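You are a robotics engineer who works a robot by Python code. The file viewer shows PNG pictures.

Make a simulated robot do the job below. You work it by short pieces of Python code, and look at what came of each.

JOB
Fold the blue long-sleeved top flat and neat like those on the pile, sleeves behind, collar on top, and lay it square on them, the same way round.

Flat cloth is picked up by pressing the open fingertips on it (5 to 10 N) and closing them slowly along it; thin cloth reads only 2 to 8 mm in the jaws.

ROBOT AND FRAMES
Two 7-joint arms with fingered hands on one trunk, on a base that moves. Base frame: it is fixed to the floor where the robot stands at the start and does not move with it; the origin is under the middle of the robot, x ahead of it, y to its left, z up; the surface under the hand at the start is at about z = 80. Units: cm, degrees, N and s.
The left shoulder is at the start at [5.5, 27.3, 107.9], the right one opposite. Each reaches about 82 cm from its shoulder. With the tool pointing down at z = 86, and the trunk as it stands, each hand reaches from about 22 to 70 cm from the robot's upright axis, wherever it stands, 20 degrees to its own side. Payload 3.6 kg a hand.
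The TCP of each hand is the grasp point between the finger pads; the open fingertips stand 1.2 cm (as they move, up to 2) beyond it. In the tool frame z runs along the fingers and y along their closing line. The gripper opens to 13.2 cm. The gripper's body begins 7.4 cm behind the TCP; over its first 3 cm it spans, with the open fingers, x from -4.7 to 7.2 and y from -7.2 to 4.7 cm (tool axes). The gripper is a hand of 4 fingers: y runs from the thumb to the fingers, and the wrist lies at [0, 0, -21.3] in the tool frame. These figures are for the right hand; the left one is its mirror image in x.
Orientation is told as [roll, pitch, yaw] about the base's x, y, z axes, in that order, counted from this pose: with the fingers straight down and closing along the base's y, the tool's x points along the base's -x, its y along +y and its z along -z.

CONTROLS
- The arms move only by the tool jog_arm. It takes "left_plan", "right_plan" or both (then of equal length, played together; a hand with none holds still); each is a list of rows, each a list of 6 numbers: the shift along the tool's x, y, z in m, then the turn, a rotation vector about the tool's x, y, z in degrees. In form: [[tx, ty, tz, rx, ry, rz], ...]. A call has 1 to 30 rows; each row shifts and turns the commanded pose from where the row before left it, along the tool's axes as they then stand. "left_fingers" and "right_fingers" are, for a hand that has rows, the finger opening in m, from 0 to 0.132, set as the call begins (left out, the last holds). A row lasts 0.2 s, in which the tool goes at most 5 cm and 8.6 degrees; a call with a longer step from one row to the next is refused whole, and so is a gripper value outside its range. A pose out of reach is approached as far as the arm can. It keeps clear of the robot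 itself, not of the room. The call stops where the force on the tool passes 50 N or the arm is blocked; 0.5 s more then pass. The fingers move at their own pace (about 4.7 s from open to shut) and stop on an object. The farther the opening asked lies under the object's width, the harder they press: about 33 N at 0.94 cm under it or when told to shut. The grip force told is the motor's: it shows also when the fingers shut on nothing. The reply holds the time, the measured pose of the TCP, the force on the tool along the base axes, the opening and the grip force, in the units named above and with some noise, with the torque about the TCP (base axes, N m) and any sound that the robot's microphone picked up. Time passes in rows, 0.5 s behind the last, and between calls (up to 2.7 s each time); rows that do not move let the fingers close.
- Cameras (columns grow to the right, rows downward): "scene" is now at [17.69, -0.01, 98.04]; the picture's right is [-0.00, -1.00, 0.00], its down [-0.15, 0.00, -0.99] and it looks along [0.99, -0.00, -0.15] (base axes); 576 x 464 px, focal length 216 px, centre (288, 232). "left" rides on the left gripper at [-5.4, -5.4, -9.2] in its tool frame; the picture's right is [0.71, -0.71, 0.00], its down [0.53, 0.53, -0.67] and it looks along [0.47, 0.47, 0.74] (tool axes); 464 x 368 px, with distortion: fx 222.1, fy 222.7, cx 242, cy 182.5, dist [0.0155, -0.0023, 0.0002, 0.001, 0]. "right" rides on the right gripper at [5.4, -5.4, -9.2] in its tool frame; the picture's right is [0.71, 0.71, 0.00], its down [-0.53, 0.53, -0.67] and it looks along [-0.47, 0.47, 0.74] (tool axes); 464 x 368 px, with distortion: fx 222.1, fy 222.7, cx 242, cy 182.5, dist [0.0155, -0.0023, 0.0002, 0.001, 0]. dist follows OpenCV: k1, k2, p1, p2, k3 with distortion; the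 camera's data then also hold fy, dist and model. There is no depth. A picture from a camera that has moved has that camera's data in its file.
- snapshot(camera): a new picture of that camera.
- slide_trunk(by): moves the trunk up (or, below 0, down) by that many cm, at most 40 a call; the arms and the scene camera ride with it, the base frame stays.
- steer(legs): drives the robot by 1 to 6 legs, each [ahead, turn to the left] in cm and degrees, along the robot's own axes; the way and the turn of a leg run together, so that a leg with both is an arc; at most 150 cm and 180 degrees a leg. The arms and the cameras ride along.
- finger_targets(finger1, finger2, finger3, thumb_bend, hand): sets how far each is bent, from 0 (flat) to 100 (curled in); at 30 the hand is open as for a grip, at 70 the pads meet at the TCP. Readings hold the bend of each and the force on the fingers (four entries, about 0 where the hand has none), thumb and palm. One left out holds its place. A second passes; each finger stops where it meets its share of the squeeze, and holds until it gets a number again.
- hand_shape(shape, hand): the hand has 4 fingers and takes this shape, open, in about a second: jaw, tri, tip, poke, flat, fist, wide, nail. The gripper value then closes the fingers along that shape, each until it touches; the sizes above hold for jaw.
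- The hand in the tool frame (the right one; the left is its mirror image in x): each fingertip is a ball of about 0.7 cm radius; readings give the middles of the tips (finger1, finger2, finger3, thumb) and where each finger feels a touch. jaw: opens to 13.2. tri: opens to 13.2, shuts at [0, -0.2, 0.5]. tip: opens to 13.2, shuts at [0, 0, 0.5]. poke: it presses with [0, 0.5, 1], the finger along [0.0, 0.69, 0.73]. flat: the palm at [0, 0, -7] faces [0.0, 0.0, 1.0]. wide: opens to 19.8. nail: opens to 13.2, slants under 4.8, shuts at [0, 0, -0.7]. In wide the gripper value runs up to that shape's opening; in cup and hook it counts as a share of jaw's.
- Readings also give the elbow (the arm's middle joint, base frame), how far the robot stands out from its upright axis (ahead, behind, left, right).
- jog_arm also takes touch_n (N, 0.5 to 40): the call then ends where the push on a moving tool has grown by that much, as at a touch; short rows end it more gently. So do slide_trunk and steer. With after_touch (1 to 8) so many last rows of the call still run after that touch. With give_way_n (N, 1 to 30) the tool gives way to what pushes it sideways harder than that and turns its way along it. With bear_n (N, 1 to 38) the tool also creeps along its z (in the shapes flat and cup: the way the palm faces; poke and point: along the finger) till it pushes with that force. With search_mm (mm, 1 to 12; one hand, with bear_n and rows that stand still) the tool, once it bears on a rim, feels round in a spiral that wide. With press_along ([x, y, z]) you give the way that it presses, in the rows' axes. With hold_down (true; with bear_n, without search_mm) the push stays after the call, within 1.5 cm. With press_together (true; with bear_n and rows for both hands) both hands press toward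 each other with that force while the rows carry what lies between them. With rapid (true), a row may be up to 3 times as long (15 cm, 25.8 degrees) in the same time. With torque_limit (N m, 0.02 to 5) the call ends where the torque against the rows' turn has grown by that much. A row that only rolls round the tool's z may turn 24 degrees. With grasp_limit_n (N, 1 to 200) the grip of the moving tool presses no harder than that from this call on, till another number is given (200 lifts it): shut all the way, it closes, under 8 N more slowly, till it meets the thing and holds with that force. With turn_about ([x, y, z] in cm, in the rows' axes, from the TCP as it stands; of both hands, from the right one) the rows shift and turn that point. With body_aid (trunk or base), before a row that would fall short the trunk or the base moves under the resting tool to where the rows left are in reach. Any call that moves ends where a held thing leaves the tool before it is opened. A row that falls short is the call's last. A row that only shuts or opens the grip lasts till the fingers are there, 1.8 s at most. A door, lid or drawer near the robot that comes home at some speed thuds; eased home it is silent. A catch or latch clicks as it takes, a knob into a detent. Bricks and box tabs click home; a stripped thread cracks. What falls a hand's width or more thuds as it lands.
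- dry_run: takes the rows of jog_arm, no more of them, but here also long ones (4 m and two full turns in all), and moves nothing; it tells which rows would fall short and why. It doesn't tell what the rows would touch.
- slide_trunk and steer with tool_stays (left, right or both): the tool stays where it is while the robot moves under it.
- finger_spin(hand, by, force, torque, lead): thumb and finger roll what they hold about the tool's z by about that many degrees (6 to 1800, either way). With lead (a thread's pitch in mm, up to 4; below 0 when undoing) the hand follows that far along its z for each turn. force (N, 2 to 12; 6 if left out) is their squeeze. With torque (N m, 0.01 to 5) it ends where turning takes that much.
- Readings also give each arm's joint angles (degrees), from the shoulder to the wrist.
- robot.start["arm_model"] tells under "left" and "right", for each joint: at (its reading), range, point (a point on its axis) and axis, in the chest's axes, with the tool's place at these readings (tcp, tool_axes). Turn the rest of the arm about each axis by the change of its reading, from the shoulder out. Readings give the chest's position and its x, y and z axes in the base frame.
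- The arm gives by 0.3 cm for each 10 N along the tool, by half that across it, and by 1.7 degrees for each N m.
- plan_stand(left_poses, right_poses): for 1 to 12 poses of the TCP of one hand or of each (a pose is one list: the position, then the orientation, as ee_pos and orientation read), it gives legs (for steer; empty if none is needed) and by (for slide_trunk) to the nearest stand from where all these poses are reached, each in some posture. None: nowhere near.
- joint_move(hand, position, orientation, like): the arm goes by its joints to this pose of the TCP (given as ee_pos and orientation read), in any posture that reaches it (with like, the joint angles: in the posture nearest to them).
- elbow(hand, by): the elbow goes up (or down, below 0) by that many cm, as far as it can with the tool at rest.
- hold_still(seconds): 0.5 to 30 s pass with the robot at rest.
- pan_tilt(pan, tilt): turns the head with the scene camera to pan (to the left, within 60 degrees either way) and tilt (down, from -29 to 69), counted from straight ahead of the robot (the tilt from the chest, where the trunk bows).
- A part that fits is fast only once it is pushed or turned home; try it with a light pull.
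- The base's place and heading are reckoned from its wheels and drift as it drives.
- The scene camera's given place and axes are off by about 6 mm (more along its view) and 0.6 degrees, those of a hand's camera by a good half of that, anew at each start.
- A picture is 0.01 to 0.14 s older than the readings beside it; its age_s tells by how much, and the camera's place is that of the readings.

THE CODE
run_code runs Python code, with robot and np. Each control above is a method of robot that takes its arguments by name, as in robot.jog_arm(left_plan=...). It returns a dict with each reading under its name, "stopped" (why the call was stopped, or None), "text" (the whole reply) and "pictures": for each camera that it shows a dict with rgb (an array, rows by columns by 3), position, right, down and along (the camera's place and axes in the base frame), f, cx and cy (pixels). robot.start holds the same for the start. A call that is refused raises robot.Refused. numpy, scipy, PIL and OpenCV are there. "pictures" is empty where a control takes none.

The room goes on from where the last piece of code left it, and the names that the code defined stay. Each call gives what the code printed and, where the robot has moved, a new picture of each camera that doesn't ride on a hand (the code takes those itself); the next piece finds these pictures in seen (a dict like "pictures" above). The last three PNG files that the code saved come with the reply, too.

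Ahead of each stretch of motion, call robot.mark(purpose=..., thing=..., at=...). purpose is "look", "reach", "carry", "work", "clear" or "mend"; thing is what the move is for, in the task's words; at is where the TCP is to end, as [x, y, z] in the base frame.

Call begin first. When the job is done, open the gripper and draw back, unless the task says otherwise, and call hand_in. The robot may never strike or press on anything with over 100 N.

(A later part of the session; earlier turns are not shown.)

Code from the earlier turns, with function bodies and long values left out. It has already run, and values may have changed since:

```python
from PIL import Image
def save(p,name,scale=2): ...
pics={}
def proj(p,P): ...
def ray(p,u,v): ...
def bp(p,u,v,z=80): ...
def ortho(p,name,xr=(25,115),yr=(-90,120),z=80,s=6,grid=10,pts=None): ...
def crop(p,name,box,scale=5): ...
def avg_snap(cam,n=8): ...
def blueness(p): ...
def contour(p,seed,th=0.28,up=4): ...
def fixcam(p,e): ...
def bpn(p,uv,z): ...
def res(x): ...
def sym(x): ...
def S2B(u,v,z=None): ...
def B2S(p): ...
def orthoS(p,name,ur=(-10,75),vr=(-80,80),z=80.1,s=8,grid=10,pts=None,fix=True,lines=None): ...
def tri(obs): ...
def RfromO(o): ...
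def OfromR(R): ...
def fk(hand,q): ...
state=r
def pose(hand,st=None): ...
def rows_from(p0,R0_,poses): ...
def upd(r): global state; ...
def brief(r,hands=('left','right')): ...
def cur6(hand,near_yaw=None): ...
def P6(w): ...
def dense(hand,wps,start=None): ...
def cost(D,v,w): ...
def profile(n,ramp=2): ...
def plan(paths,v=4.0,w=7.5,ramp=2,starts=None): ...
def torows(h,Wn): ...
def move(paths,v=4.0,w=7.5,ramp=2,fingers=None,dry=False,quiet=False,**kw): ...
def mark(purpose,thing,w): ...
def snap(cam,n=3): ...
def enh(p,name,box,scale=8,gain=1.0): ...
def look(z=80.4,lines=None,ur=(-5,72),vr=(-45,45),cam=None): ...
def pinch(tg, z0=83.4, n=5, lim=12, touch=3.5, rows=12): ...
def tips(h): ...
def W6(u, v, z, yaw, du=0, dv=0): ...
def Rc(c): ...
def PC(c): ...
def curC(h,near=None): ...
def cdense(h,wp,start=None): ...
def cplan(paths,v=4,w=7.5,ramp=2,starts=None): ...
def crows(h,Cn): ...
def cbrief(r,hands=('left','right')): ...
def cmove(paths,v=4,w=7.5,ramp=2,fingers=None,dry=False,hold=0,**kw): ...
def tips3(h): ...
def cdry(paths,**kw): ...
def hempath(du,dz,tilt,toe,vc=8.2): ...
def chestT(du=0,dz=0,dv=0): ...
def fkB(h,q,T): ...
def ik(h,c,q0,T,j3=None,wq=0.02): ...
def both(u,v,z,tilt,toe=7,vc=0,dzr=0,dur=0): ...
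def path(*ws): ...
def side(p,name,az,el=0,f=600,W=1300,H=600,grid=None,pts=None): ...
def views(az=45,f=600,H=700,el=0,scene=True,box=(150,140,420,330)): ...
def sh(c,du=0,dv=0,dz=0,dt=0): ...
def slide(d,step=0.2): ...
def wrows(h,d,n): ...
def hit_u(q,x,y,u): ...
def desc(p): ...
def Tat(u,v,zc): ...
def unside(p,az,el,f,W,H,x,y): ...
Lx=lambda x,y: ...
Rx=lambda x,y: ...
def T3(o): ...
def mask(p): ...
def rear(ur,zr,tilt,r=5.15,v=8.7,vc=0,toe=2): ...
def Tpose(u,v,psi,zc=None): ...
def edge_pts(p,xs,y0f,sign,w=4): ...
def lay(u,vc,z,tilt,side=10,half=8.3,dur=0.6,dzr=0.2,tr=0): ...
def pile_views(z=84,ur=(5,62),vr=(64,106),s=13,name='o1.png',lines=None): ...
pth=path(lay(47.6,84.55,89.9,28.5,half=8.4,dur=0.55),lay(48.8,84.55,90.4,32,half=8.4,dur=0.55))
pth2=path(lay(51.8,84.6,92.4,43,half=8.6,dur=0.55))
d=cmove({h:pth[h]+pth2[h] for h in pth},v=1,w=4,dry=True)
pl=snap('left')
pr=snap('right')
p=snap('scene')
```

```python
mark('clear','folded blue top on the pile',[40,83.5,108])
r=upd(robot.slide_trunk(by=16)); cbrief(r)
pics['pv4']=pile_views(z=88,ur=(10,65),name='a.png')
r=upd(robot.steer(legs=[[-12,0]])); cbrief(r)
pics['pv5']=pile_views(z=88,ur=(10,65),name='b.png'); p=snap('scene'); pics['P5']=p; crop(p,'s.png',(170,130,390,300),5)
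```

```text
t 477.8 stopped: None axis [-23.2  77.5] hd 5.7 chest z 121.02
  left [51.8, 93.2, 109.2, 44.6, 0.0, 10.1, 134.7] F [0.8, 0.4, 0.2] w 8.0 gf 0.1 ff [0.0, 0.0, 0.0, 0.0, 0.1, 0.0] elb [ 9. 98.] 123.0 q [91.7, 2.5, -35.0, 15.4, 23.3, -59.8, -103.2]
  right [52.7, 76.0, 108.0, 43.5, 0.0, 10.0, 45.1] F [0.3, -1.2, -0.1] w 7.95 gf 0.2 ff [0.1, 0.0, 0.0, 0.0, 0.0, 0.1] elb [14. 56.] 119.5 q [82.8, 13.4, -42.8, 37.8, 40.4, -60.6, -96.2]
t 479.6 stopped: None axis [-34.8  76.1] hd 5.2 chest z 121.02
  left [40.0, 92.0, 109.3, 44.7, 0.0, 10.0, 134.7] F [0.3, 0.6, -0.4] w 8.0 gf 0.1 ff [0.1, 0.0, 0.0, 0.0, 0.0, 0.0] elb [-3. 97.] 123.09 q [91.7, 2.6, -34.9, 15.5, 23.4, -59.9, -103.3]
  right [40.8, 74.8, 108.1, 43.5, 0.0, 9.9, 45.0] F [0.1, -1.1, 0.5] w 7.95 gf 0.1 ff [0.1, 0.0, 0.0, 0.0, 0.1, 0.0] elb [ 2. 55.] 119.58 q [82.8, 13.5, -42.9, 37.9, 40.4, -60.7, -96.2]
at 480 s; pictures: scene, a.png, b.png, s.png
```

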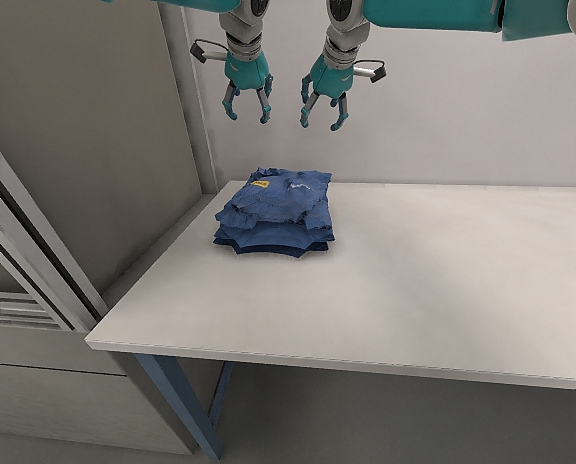

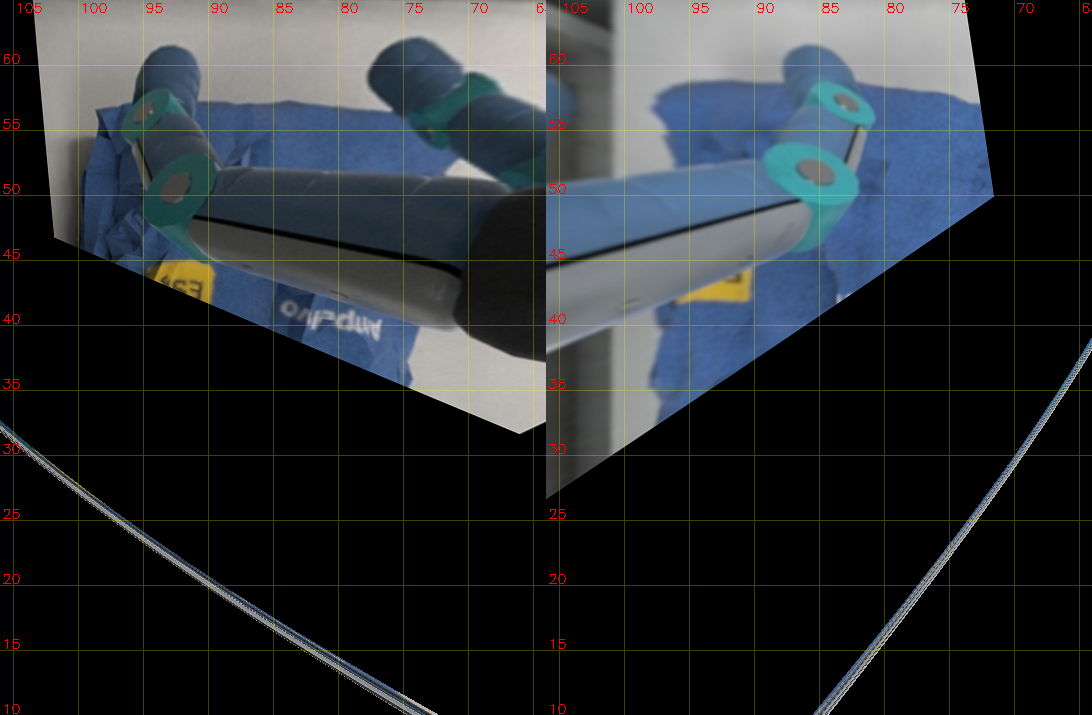

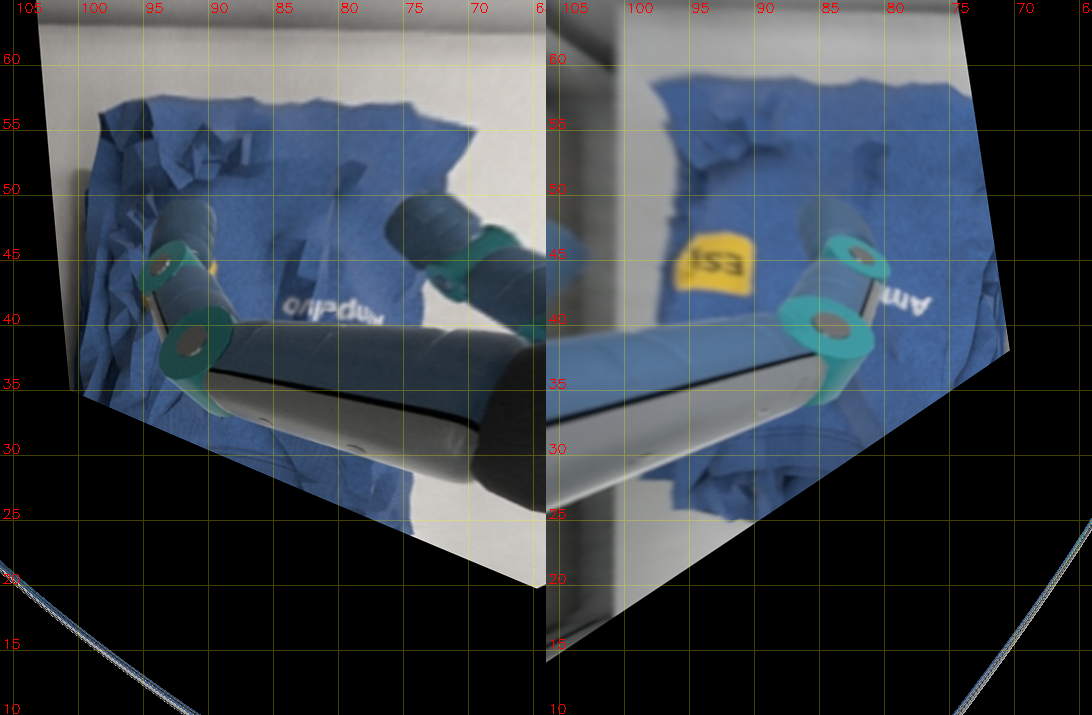

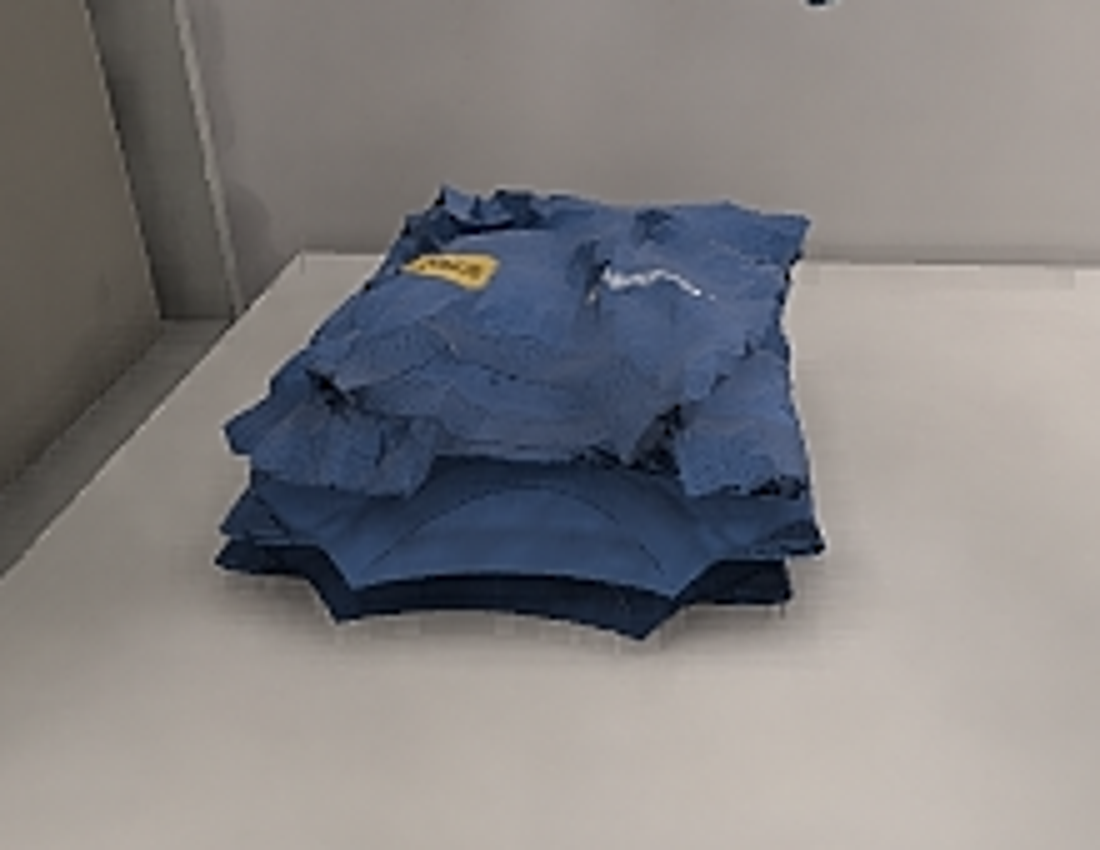

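```python
mark('mend','shoulders of the blue top',[30,85,90])
def lay2(uL,vL,zL,tL,uR,vR,zR,tR,sL=5,sR=5): return {'left':[uL,vL,zL,tL,0,sL,135],'right':[uR,vR,zR,tR,0,sR,45]}
pth=path(lay2(34,93,101,30,34.6,76,101,30,7,7),lay2(30.5,93.5,96,19,31,77,96,19))
d=cmove({h:pth[h]+[sh(pth[h][-1],0,0,-7),sh(pth[h][-1],-6.5,0,-8,-17)] for h in pth},v=2,w=4,dry=True)
for h in ('left','right'):
    for c in (pth[h][-1],sh(pth[h][-1],0,0,-7),sh(pth[h][-1],-6.5,0,-8,-17)):
        q_,e,el=ik(h,c,np.array(state[h+'_joint angles']),chestT(),-65); print(h,q_.round(0),round(e,1),el.round(0))
```

```text
19 rows: every row is in reach
left fingertips at the last pose, as now bent (base frame): [[53.0, 96.2, 87.7], [53.4, 89.7, 87.2], [60.1, 90.1, 87.4], [59.6, 96.7, 88.0]]
right fingertips at the last pose, as now bent (base frame): [[55.1, 73.3, 87.1], [54.6, 79.9, 87.7], [61.2, 80.4, 87.9], [61.6, 73.8, 87.4]]
left [ 81.  16. -65.  40.  63. -75. -99.] 0.0 [ -2. 105. 118.]
left [  77.    9.  -65.   29.   60.  -66. -103.] 0.0 [ -3. 102. 115.]
left [  76.   11.  -65.   33.   68.  -82. -105.] 0.0 [ -3. 103. 114.]
right [ 83.  11. -65.  37.  67. -71. -88.] 0.0 [  2.  57. 118.]
right [ 79.   3. -65.  23.  65. -62. -94.] 0.0 [  0.  60. 115.]
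right [ 78.   5. -65.  28.  76. -76. -94.] 0.0 [  1.  59. 115.]
at 480 s; pictures: scene
```

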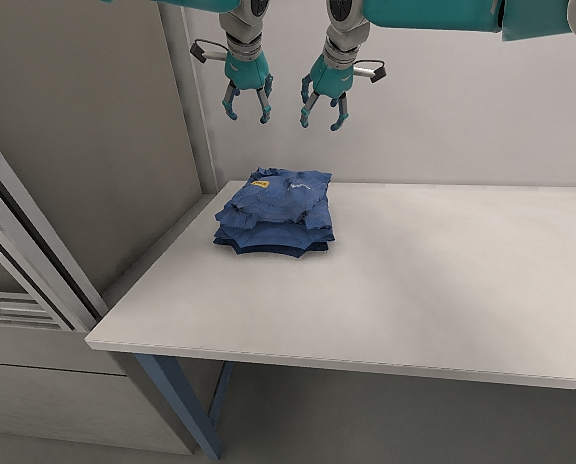

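```python
pth=path(lay2(35,93,102,29,35.6,76,102,29,7,7),lay2(30.5,93.5,96.5,18,31,77,96.5,18))
r=cmove(pth,v=2.2,w=5,fingers={'left':3.5,'right':3.5})
pics['pv6']=pile_views(z=88,ur=(15,50),vr=(68,104),s=18,name='a.png'); p=snap('scene'); pics['P6']=p; crop(p,'s.png',(180,140,370,280),6)
a=side(pics['pv6'][0],None,-90,-50,f=330,W=650,H=650); b=side(pics['pv6'][1],None,90,-50,f=330,W=650,H=650); Image.fromarray(np.hstack([a,b])).save('b.png')
```

```text
t 482.6 stopped: None axis [-34.8  76.1] hd 5.2 chest z 121.03
  left [30.4, 93.4, 96.6, 18.1, 0.0, 5.0, 135.1] F [0.0, 0.7, -0.5] w 3.55 gf 0.0 ff [0.0, 0.1, 0.0, 0.1, 0.1, 0.0] elb [ -3. 103.] 114.4 q [73.7, 8.2, -31.3, 39.3, 31.7, -85.4, -108.0]
  right [31.0, 77.0, 96.6, 18.0, 0.0, 5.2, 45.2] F [-0.1, -0.5, 0.5] w 3.52 gf 0.0 ff [0.0, 0.0, 0.0, 0.0, 0.0, 0.0] elb [ 1. 58.] 115.9 q [77.8, 6.6, -42.4, 36.2, 46.7, -78.4, -93.6]
at 483 s; pictures: scene, a.png, s.png, b.png
```

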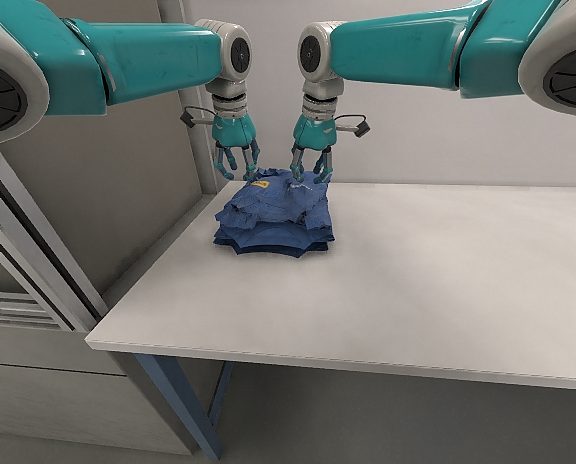

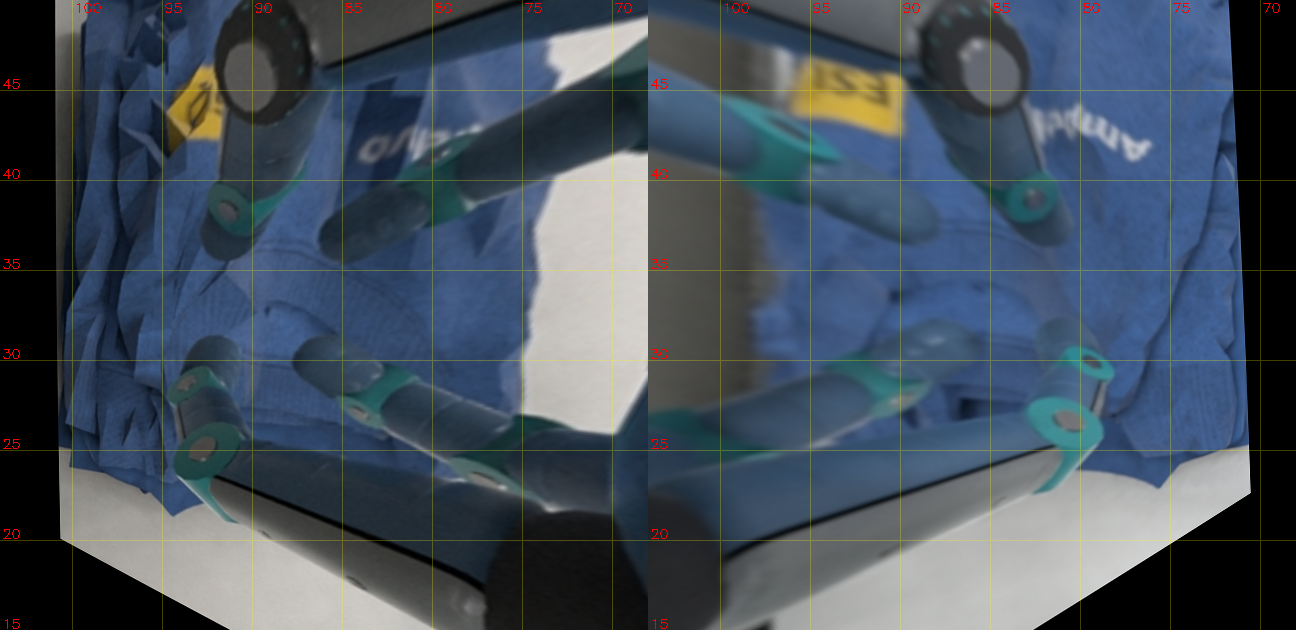

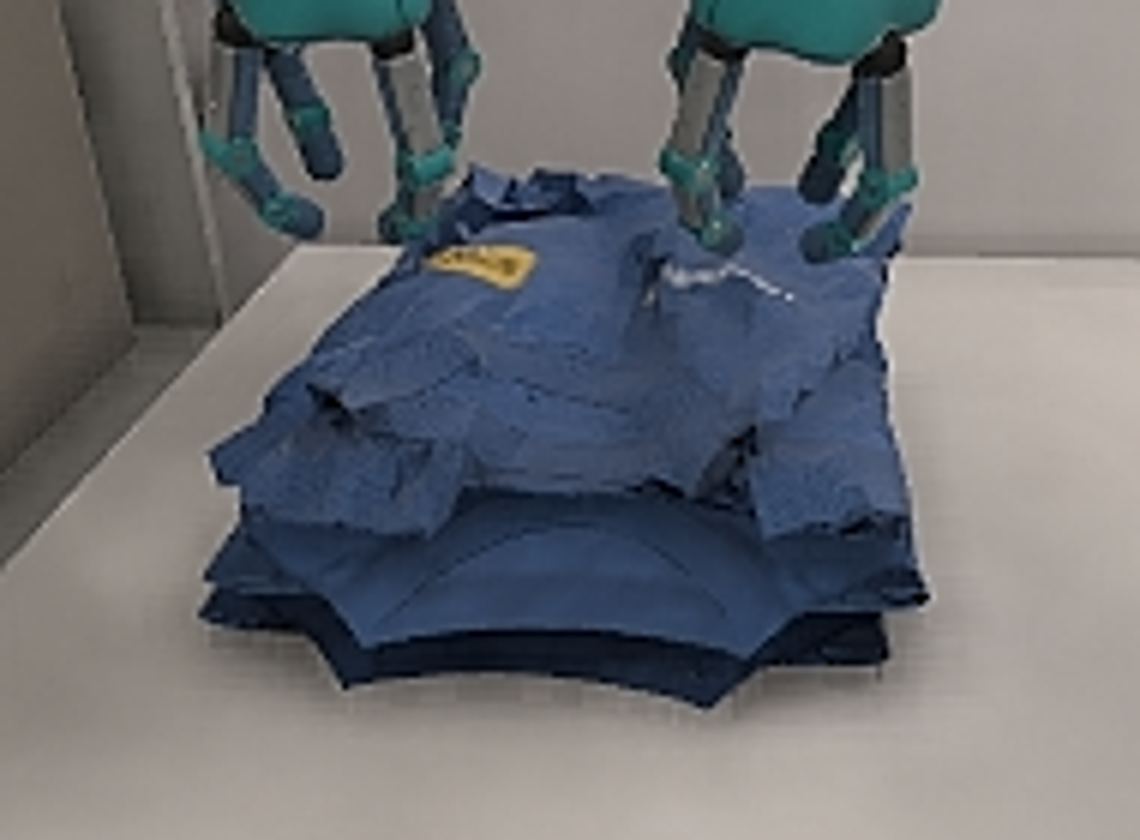

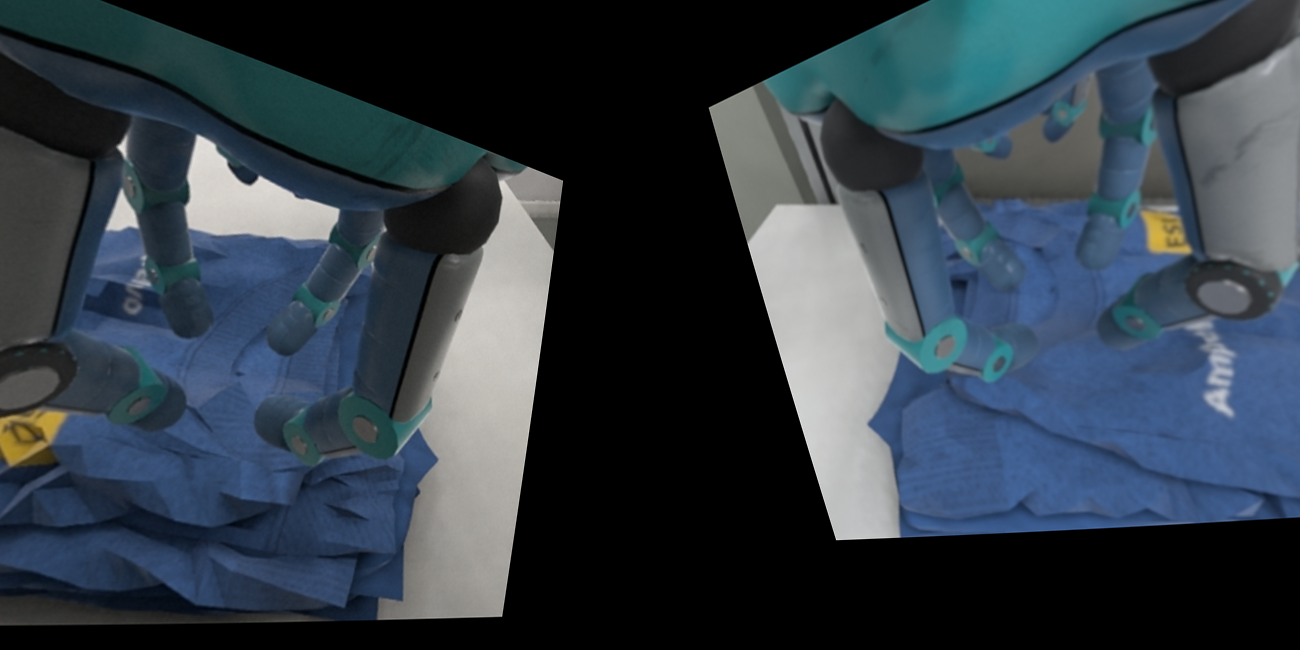

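```python
r=cmove(path(lay2(32.3,93.2,91.6,21,32.0,79,91.6,21,4,4)),v=1.5,w=4,ramp=1)
for k in range(3):
    hs=[h for h in ('left','right') if k==0 or h not in touched]
    if k==0: touched=set()
    if not hs: break
    r=upd(robot.jog_arm(**{h+'_plan':wrows(h,[0,0,-4.0],16) for h in hs},touch_n=1.6))
    if r['stopped']:
        for h in hs:
            if h in r['stopped']: touched.add(h)
    cbrief(r)
    if not r['stopped']: break
print(tips3('left'),tips3('right'))
pics['pv7']=pile_views(z=88,ur=(15,50),vr=(68,104),s=18,name='a.png'); p=snap('scene'); crop(p,'s.png',(180,140,370,280),6)
```

```text
t 484.0 stopped: None axis [-34.8  76.1] hd 5.2 chest z 121.03
  left [32.1, 93.3, 92.2, 20.6, 0.0, 4.4, 134.9] F [-0.1, 0.6, -0.5] w 3.55 gf 0.0 ff [0.0, 0.0, 0.0, 0.0, 0.1, 0.1] elb [ -3. 100.] 114.59 q [75.2, 4.1, -31.8, 25.2, 30.8, -72.3, -111.1]
  right [31.7, 78.6, 92.5, 20.3, 0.0, 4.2, 45.0] F [0.3, -0.6, 0.3] w 3.55 gf 0.1 ff [0.0, 0.0, 0.1, 0.0, 0.1, 0.0] elb [-1. 63.] 117.1 q [82.4, -3.0, -42.6, 13.7, 45.8, -65.2, -99.4]
  >> right hand out of reach, approached as far as the arm can: row 4 (row 4: the arm is stretched; short by 0.4 cm and 0.0 degrees)
t 486.4 stopped: None axis [-34.8  76.1] hd 5.2 chest z 120.81
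  left [32.1, 93.3, 90.8, 20.6, 0.0, 4.4, 134.9] F [-0.1, 0.1, -0.5] w 3.55 gf 0.0 ff [0.0, 0.0, 0.0, 0.0, 0.0, 0.0] elb [ -3. 100.] 114.49 q [75.7, 2.8, -31.7, 21.1, 30.8, -69.2, -112.0]
  right [31.6, 78.6, 91.3, 20.3, 0.0, 4.2, 45.1] F [0.2, -0.8, 0.5] w 3.55 gf 0.1 ff [0.0, 0.1, 0.0, 0.0, 0.1, 0.0] elb [-1. 64.] 117.2 q [82.8, -5.3, -35.0, 8.9, 39.2, -62.9, -101.6]
  >> right hand out of reach, approached as far as the arm can: row 6 (row 6: the arm is stretched; short by 0.3 cm and 0.0 degrees)
[[30.7 94.9 89.8]
 [30.8 91.6 89.5]
 [33.9 91.6 90.8]
 [33.8 95.  91. ]] [[30.2 76.9 90.1]
 [30.1 80.4 90.3]
 [33.2 80.3 91.5]
 [33.4 76.9 91.3]]
at 486 s; pictures: scene, a.png, s.png
```

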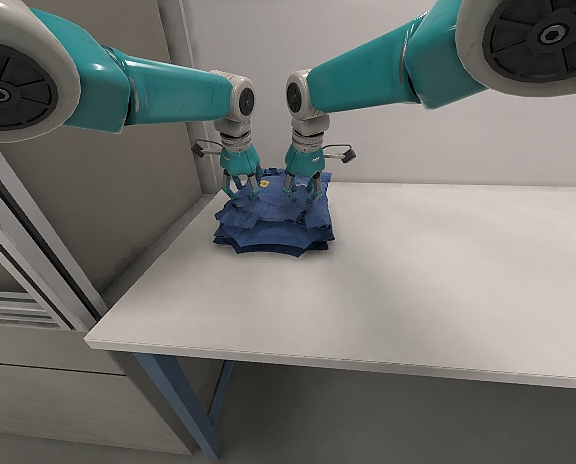

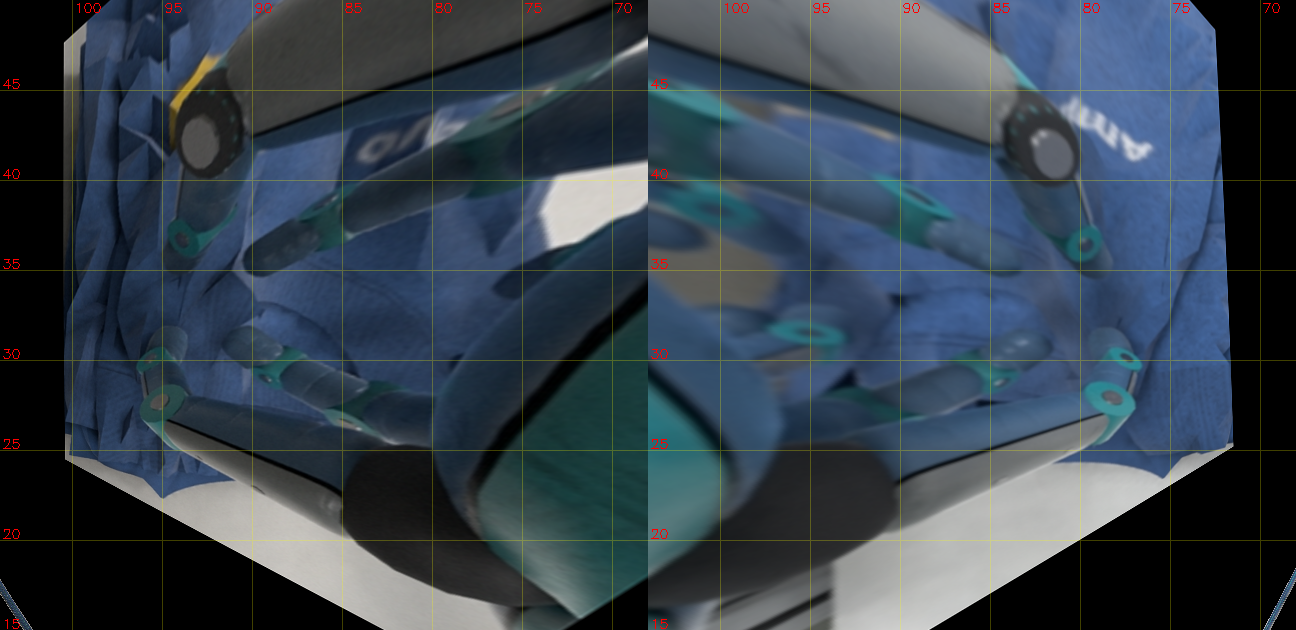

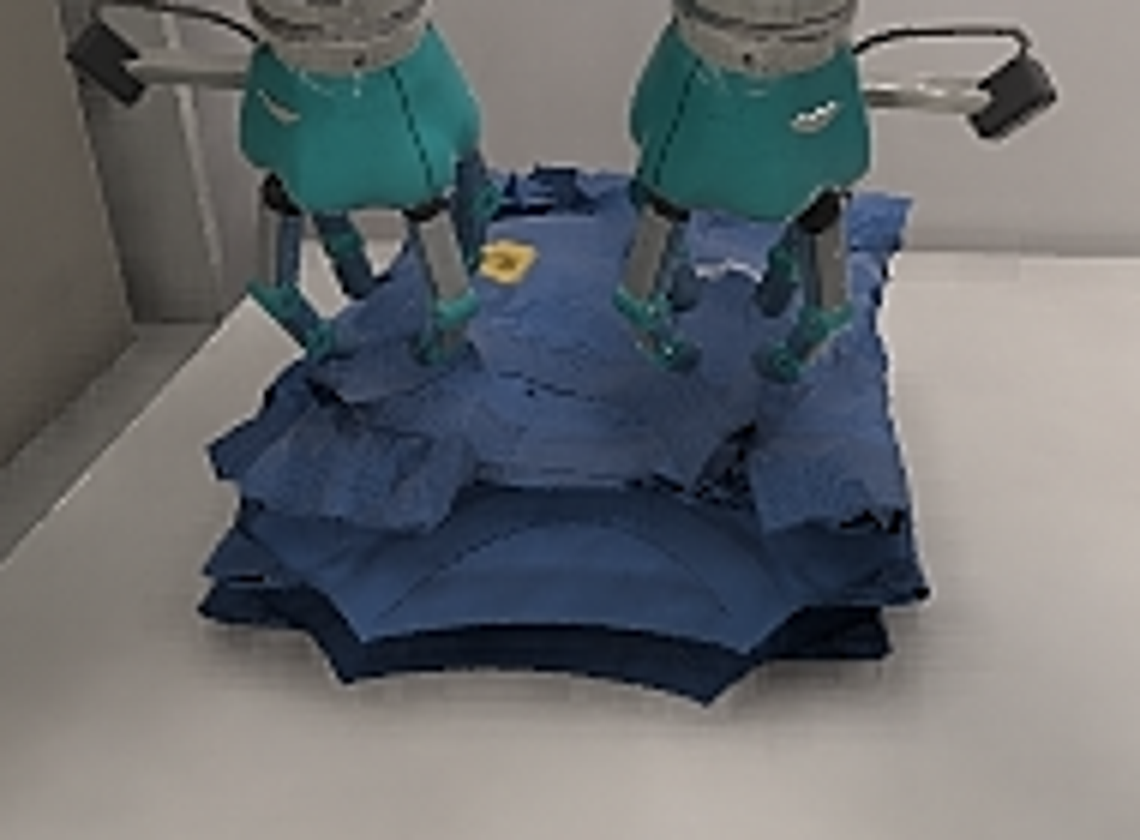

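```python
pth=path(lay2(33.0,93.0,90.3,25,32.2,78.8,90.5,27,4,6))
d=cmove({h:pth[h]+[sh(pth[h][-1],0,0,-3)] for h in pth},v=1,w=4,dry=True)
if 'every row is in reach' in d['text']:
    r=cmove(pth,v=0.5,w=2.5,ramp=1)
    touched=set()
    for k in range(2):
        hs=[h for h in ('left','right') if h not in touched]
        if not hs: break
        r=upd(robot.jog_arm(**{h+'_plan':wrows(h,[0,0,-2.5],12) for h in hs},touch_n=1.5)); cbrief(r)
        if not r['stopped']: break
        touched|={h for h in hs if h in r['stopped']}
    print(tips3('left'),tips3('right'))
    pics['pv7']=pile_views(z=88,ur=(15,50),vr=(68,104),s=18,name='a.png'); p=snap('scene'); crop(p,'s.png',(180,140,370,280),6)
```

```text
7 rows: every row is in reach
left fingertips at the last pose, as now bent (base frame): [[64.1, 95.0, 86.2], [64.5, 91.6, 86.0], [67.5, 91.8, 87.5], [67.2, 95.2, 87.7]]
right fingertips at the last pose, as now bent (base frame): [[64.6, 77.3, 86.1], [64.3, 80.7, 86.4], [67.3, 80.9, 88.0], [67.7, 77.5, 87.7]]
t 487.7 stopped: None axis [-34.8  76.1] hd 5.2 chest z 120.75
  left [33.0, 93.0, 90.3, 24.9, 0.0, 3.8, 135.1] F [0.0, 0.3, -0.2] w 3.55 gf 0.0 ff [0.0, 0.0, 0.0, 0.0, 0.1, 0.1] elb [ -3. 100.] 113.03 q [72.9, 3.7, -32.8, 25.8, 28.8, -66.5, -109.2]
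  right [32.1, 78.8, 90.5, 27.1, 0.0, 5.7, 44.8] F [-0.1, -0.7, 0.4] w 3.55 gf 0.1 ff [0.1, 0.0, 0.0, 0.0, 0.0, 0.0] elb [-1. 59.] 111.6 q [70.9, 1.1, -38.6, 34.4, 30.8, -66.3, -91.2]
t 490.0 stopped: stopped in row 9 (left hand): the force on the tool changed by as much as was asked; the commanded pose now lies on the row's line, as far along as the tool got axis [-34.8  76.1] hd 5.2 chest z 120.75
  left [33.0, 93.1, 89.0, 24.9, 0.0, 3.8, 135.0] F [0.0, 0.4, 0.5] w 3.5 gf 0.2 ff [0.0, 0.0, 0.1, 0.0, 0.0, 0.1] elb [-3. 99.] 113.5 q [74.0, 2.0, -32.5, 19.8, 29.1, -62.5, -110.7]
  right [32.1, 78.8, 89.3, 27.1, 0.0, 5.7, 44.8] F [0.5, -0.5, 1.7] w 3.5 gf 0.0 ff [0.0, 0.0, 0.0, 0.0, 0.0, 0.0] elb [-1. 60.] 111.49 q [70.9, -0.1, -38.6, 31.1, 30.7, -63.7, -91.9]
  >> stopped in row 9 (left hand): the force on the tool changed by as much as was asked; the commanded pose now lies on the row's line, as far along as the tool got
t 491.4 stopped: stopped in row 4 (right hand): the force on the tool changed by as much as was asked; the commanded pose now lies on the row's line, as far along as the tool got axis [-34.8  76.1] hd 5.2 chest z 120.75
  left [33.0, 93.1, 88.9, 24.9, 0.0, 3.8, 135.1] F [0.2, 0.4, 0.5] w 3.5 gf 0.0 ff [0.0, 0.1, 0.0, 0.1, 0.0, 0.0] elb [-4. 99.] 113.42 q [74.0, 1.9, -32.5, 19.8, 29.1, -62.5, -110.7]
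  right [32.1, 78.8, 89.0, 27.2, 0.0, 5.5, 44.8] F [1.0, -0.6, 2.8] w 3.55 gf 0.0 ff [0.1, 0.1, 0.0, 0.1, 0.0, 0.0] elb [-1. 60.] 111.4 q [70.9, -0.3, -38.7, 30.6, 30.6, -63.3, -92.0]
  >> stopped in row 4 (right hand): the force on the tool changed by as much as was asked; the commanded pose now lies on the row's line, as far along as the tool got
[[31.7 94.7 87.9]
 [31.8 91.4 87.6]
 [34.9 91.4 89.1]
 [34.7 94.8 89.3]] [[30.9 77.2 87.7]
 [30.8 80.6 88. ]
 [33.7 80.5 89.5]
 [34.  77.2 89.2]]
at 491 s; pictures: scene, a.png, s.png
```

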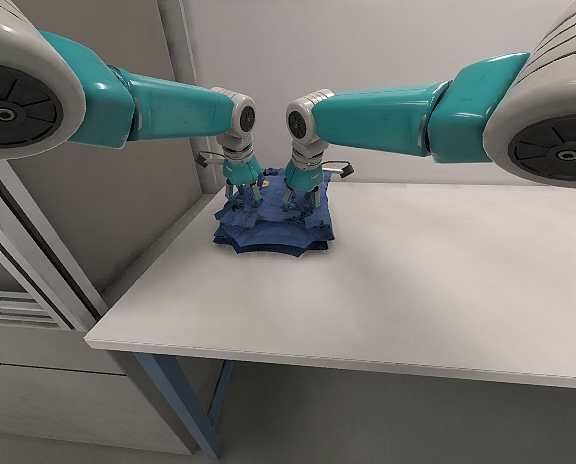

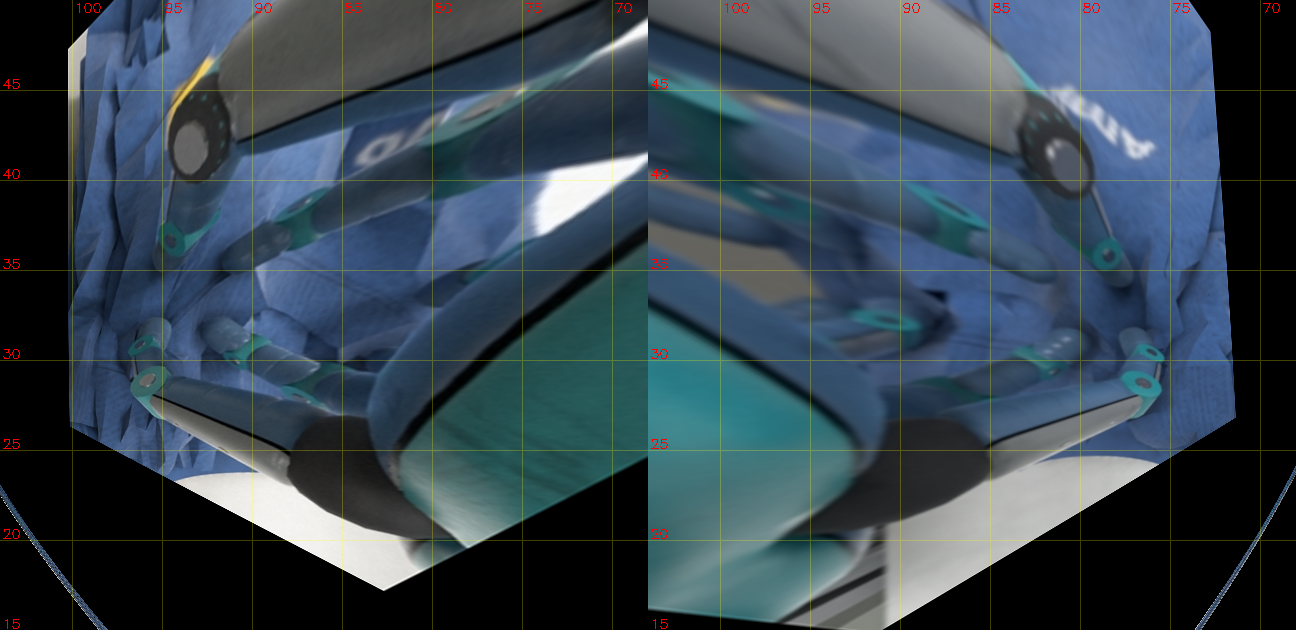

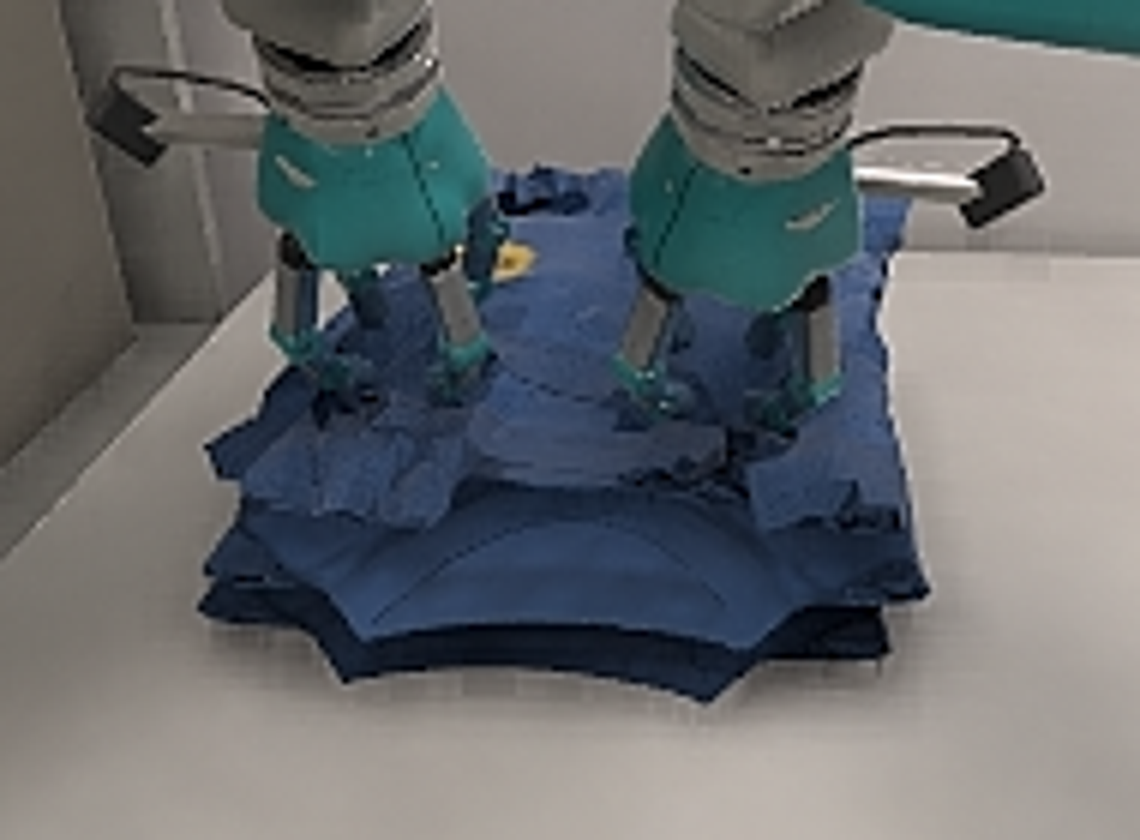

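```python
mark('mend','draw the collar of the blue top to the front edge',[25.5,86,88.3])
r=cmove(path(lay2(32.4,93.1,88.6,23.5,31.8,78.8,88.95,26.4,4,5.5),lay2(29.3,93.7,88.35,17,29.8,78.5,88.8,22.5,4,5.5)),v=0.4,w=2,ramp=1)
print(tips3('left'),tips3('right'))
pics['pv8']=pile_views(z=88,ur=(15,50),vr=(68,104),s=18,name='a.png'); p=snap('scene'); crop(p,'s.png',(180,140,370,280),6)
```

```text
t 494.1 stopped: None axis [-34.8  76.1] hd 5.2 chest z 120.75
  left [29.3, 93.7, 88.3, 17.1, 0.0, 3.9, 135.2] F [0.1, 0.4, -0.2] w 3.52 gf 0.0 ff [0.1, 0.0, 0.1, 0.0, 0.1, 0.0] elb [ -4. 102.] 110.49 q [67.5, 6.2, -32.5, 35.8, 30.1, -77.1, -108.7]
  right [29.9, 78.5, 88.8, 22.8, 0.0, 5.6, 45.2] F [1.5, 0.0, 2.4] w 3.52 gf 0.1 ff [0.1, 0.0, 0.1, 0.0, 0.0, 0.1] elb [-1. 58.] 110.01 q [67.7, 1.9, -38.3, 39.0, 31.8, -70.7, -91.0]
[[27.7 95.6 87.4]
 [27.9 92.  87.2]
 [31.1 92.1 88.2]
 [31.  95.5 88.5]] [[28.6 76.9 87.6]
 [28.4 80.3 87.8]
 [31.5 80.2 89.2]
 [31.7 76.9 88.8]]
at 494 s; pictures: scene, a.png, s.png
```

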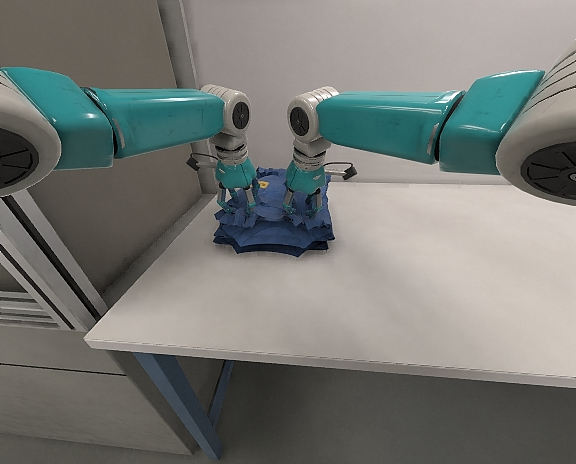

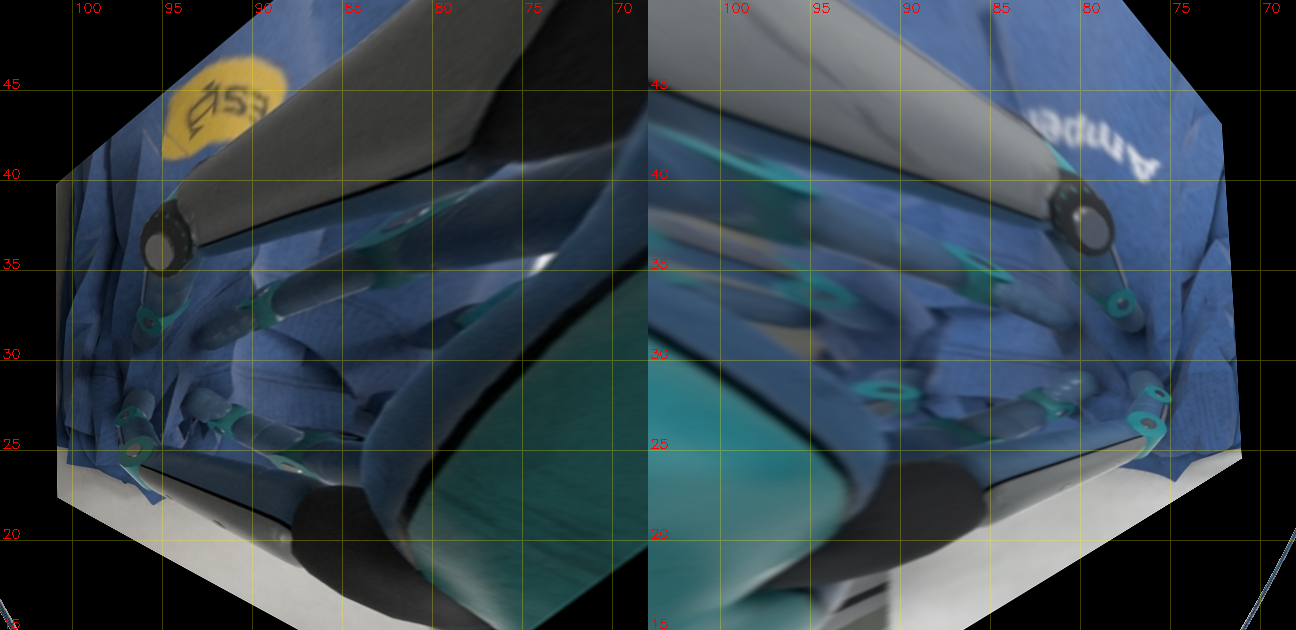

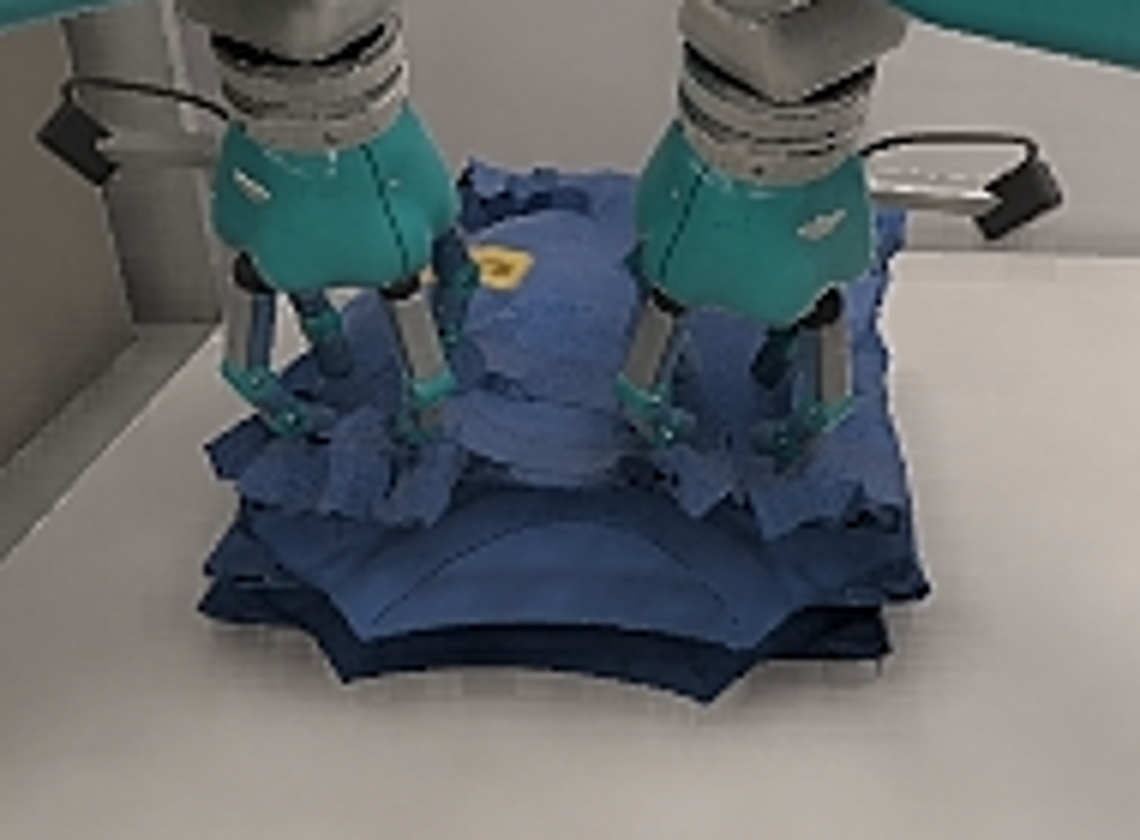

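```python
mark('mend','collar of the blue top',[33,86,88.5])
r=cmove(path(lay2(28.8,93.0,92.3,13,27.5,78.9,92.3,14,3,4)),v=1.2,w=4,ramp=1,fingers={'left':3.8,'right':3.8})
r=upd(robot.steer(legs=[[6,0]])); cbrief(r,())
pth=path(lay2(34.3,92.4,91.3,11,31.6,79.6,91.3,9,2,3))
d=cmove({h:pth[h]+[sh(pth[h][-1],0,0,-3.6)] for h in pth},v=1,w=4,dry=True)
if 'every row is in reach' in d['text']: r=cmove(pth,v=0.8,w=3,ramp=1)
print(tips3('left'),tips3('right'))
pl=snap('left'); pr=snap('right'); pics['pv9']=(pl,pr)
a=orthoS(pl,None,ur=(18,48),vr=(80,104),z=88.5,s=26,grid=5,pts=tips3('left')); b=orthoS(pr,None,ur=(18,48),vr=(68,92),z=88.7,s=26,grid=5,pts=tips3('right'))
Image.fromarray(np.hstack([a,b])).save('a.png'); p=snap('scene'); crop(p,'s.png',(170,140,380,300),6)
```

```text
t 496.2 stopped: None axis [-34.8  76.1] hd 5.2 chest z 120.75
  left [28.8, 93.0, 92.3, 12.7, 0.0, 3.3, 134.8] F [-0.4, 0.7, -0.7] w 3.77 gf 0.1 ff [0.0, 0.1, 0.0, 0.0, 0.0, 0.1] elb [ -3. 102.] 113.3 q [72.8, 5.8, -30.4, 33.0, 33.2, -83.8, -110.9]
  right [27.5, 78.8, 92.2, 13.6, 0.0, 4.3, 45.0] F [-0.2, -0.4, 0.2] w 3.77 gf 0.0 ff [0.1, 0.1, 0.1, 0.0, 0.1, 0.1] elb [-0. 59.] 112.59 q [72.6, 1.3, -35.0, 37.5, 37.4, -82.1, -92.5]
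t 497.7 stopped: None axis [-29.   76.8] hd 5.1 chest z 120.76
8 rows: every row is in reach
left fingertips at the last pose, as now bent (base frame): [[65.2, 94.5, 86.9], [65.4, 90.9, 86.8], [69.0, 91.1, 87.5], [68.7, 94.7, 87.6]]
right fingertips at the last pose, as now bent (base frame): [[63.5, 77.9, 86.8], [63.2, 81.6, 87.0], [66.9, 81.8, 87.6], [67.1, 78.2, 87.4]]
t 498.9 stopped: None axis [-29.   76.8] hd 5.1 chest z 120.76
  left [34.3, 92.3, 91.3, 11.2, 0.0, 2.2, 135.0] F [-0.3, 0.7, -0.6] w 3.77 gf 0.2 ff [0.0, 0.1, 0.1, 0.0, 0.1, 0.0] elb [  3. 101.] 113.7 q [73.9, 4.0, -29.8, 28.6, 34.1, -82.2, -111.7]
  right [31.5, 79.7, 91.3, 9.3, 0.0, 3.3, 45.0] F [-0.2, -0.4, 0.3] w 3.77 gf 0.2 ff [0.1, 0.0, 0.0, 0.0, 0.1, 0.0] elb [ 5. 60.] 112.59 q [73.0, -0.3, -34.5, 35.3, 38.8, -84.9, -92.7]
[[32.6 94.2 90.4]
 [32.5 90.4 90.4]
 [36.3 90.5 91.1]
 [36.1 94.1 91.2]] [[29.9 77.8 90.4]
 [29.7 81.5 90.6]
 [33.4 81.5 91.2]
 [33.5 77.9 91. ]]
Traceback (most recent call last):
  File "code133", line 9, in <module>
    a=orthoS(pl,None,ur=(18,48),vr=(80,104),z=88.5,s=26,grid=5,pts=tips3('left')); b=orthoS(pr,None,ur=(18,48),vr=(68,92),z=88.7,s=26,grid=5,pts=tips3('right'))
  File "code8", line 35, in orthoS
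    for q in (pts or []): cv2.circle(im,px(*q[:2]),3,(255,0,0),-1)
              ^^^^^^^^^
ValueError: The truth value of an array with more than one element is ambiguous. Use a.any() or a.all()
at 499 s; pictures: scene
```

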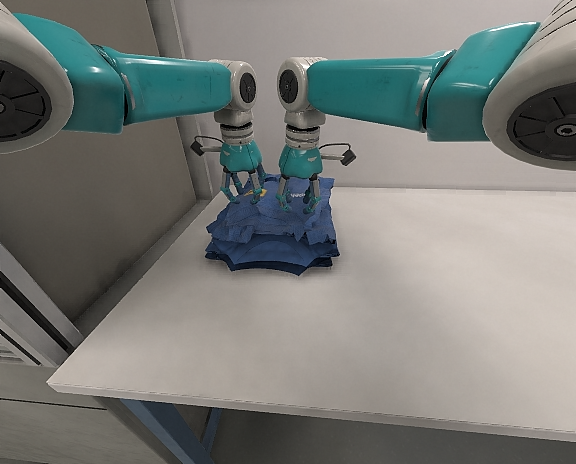

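```python
def near_views(z=88.5,ur=(18,48),name='a.png',s=26):
    pl=snap('left'); pr=snap('right')
    a=orthoS(pl,None,ur=ur,vr=(80,104),z=z,s=s,grid=5,pts=list(tips3('left'))); b=orthoS(pr,None,ur=ur,vr=(68,92),z=z+0.2,s=s,grid=5,pts=list(tips3('right')))
    Image.fromarray(np.hstack([a,b])).save(name); return pl,pr
pl,pr=near_views(); p=snap('scene'); crop(p,'s.png',(185,150,365,290),6); save(pl,'l.png')
```

```text
at 499 s; pictures: a.png, s.png, l.png
```

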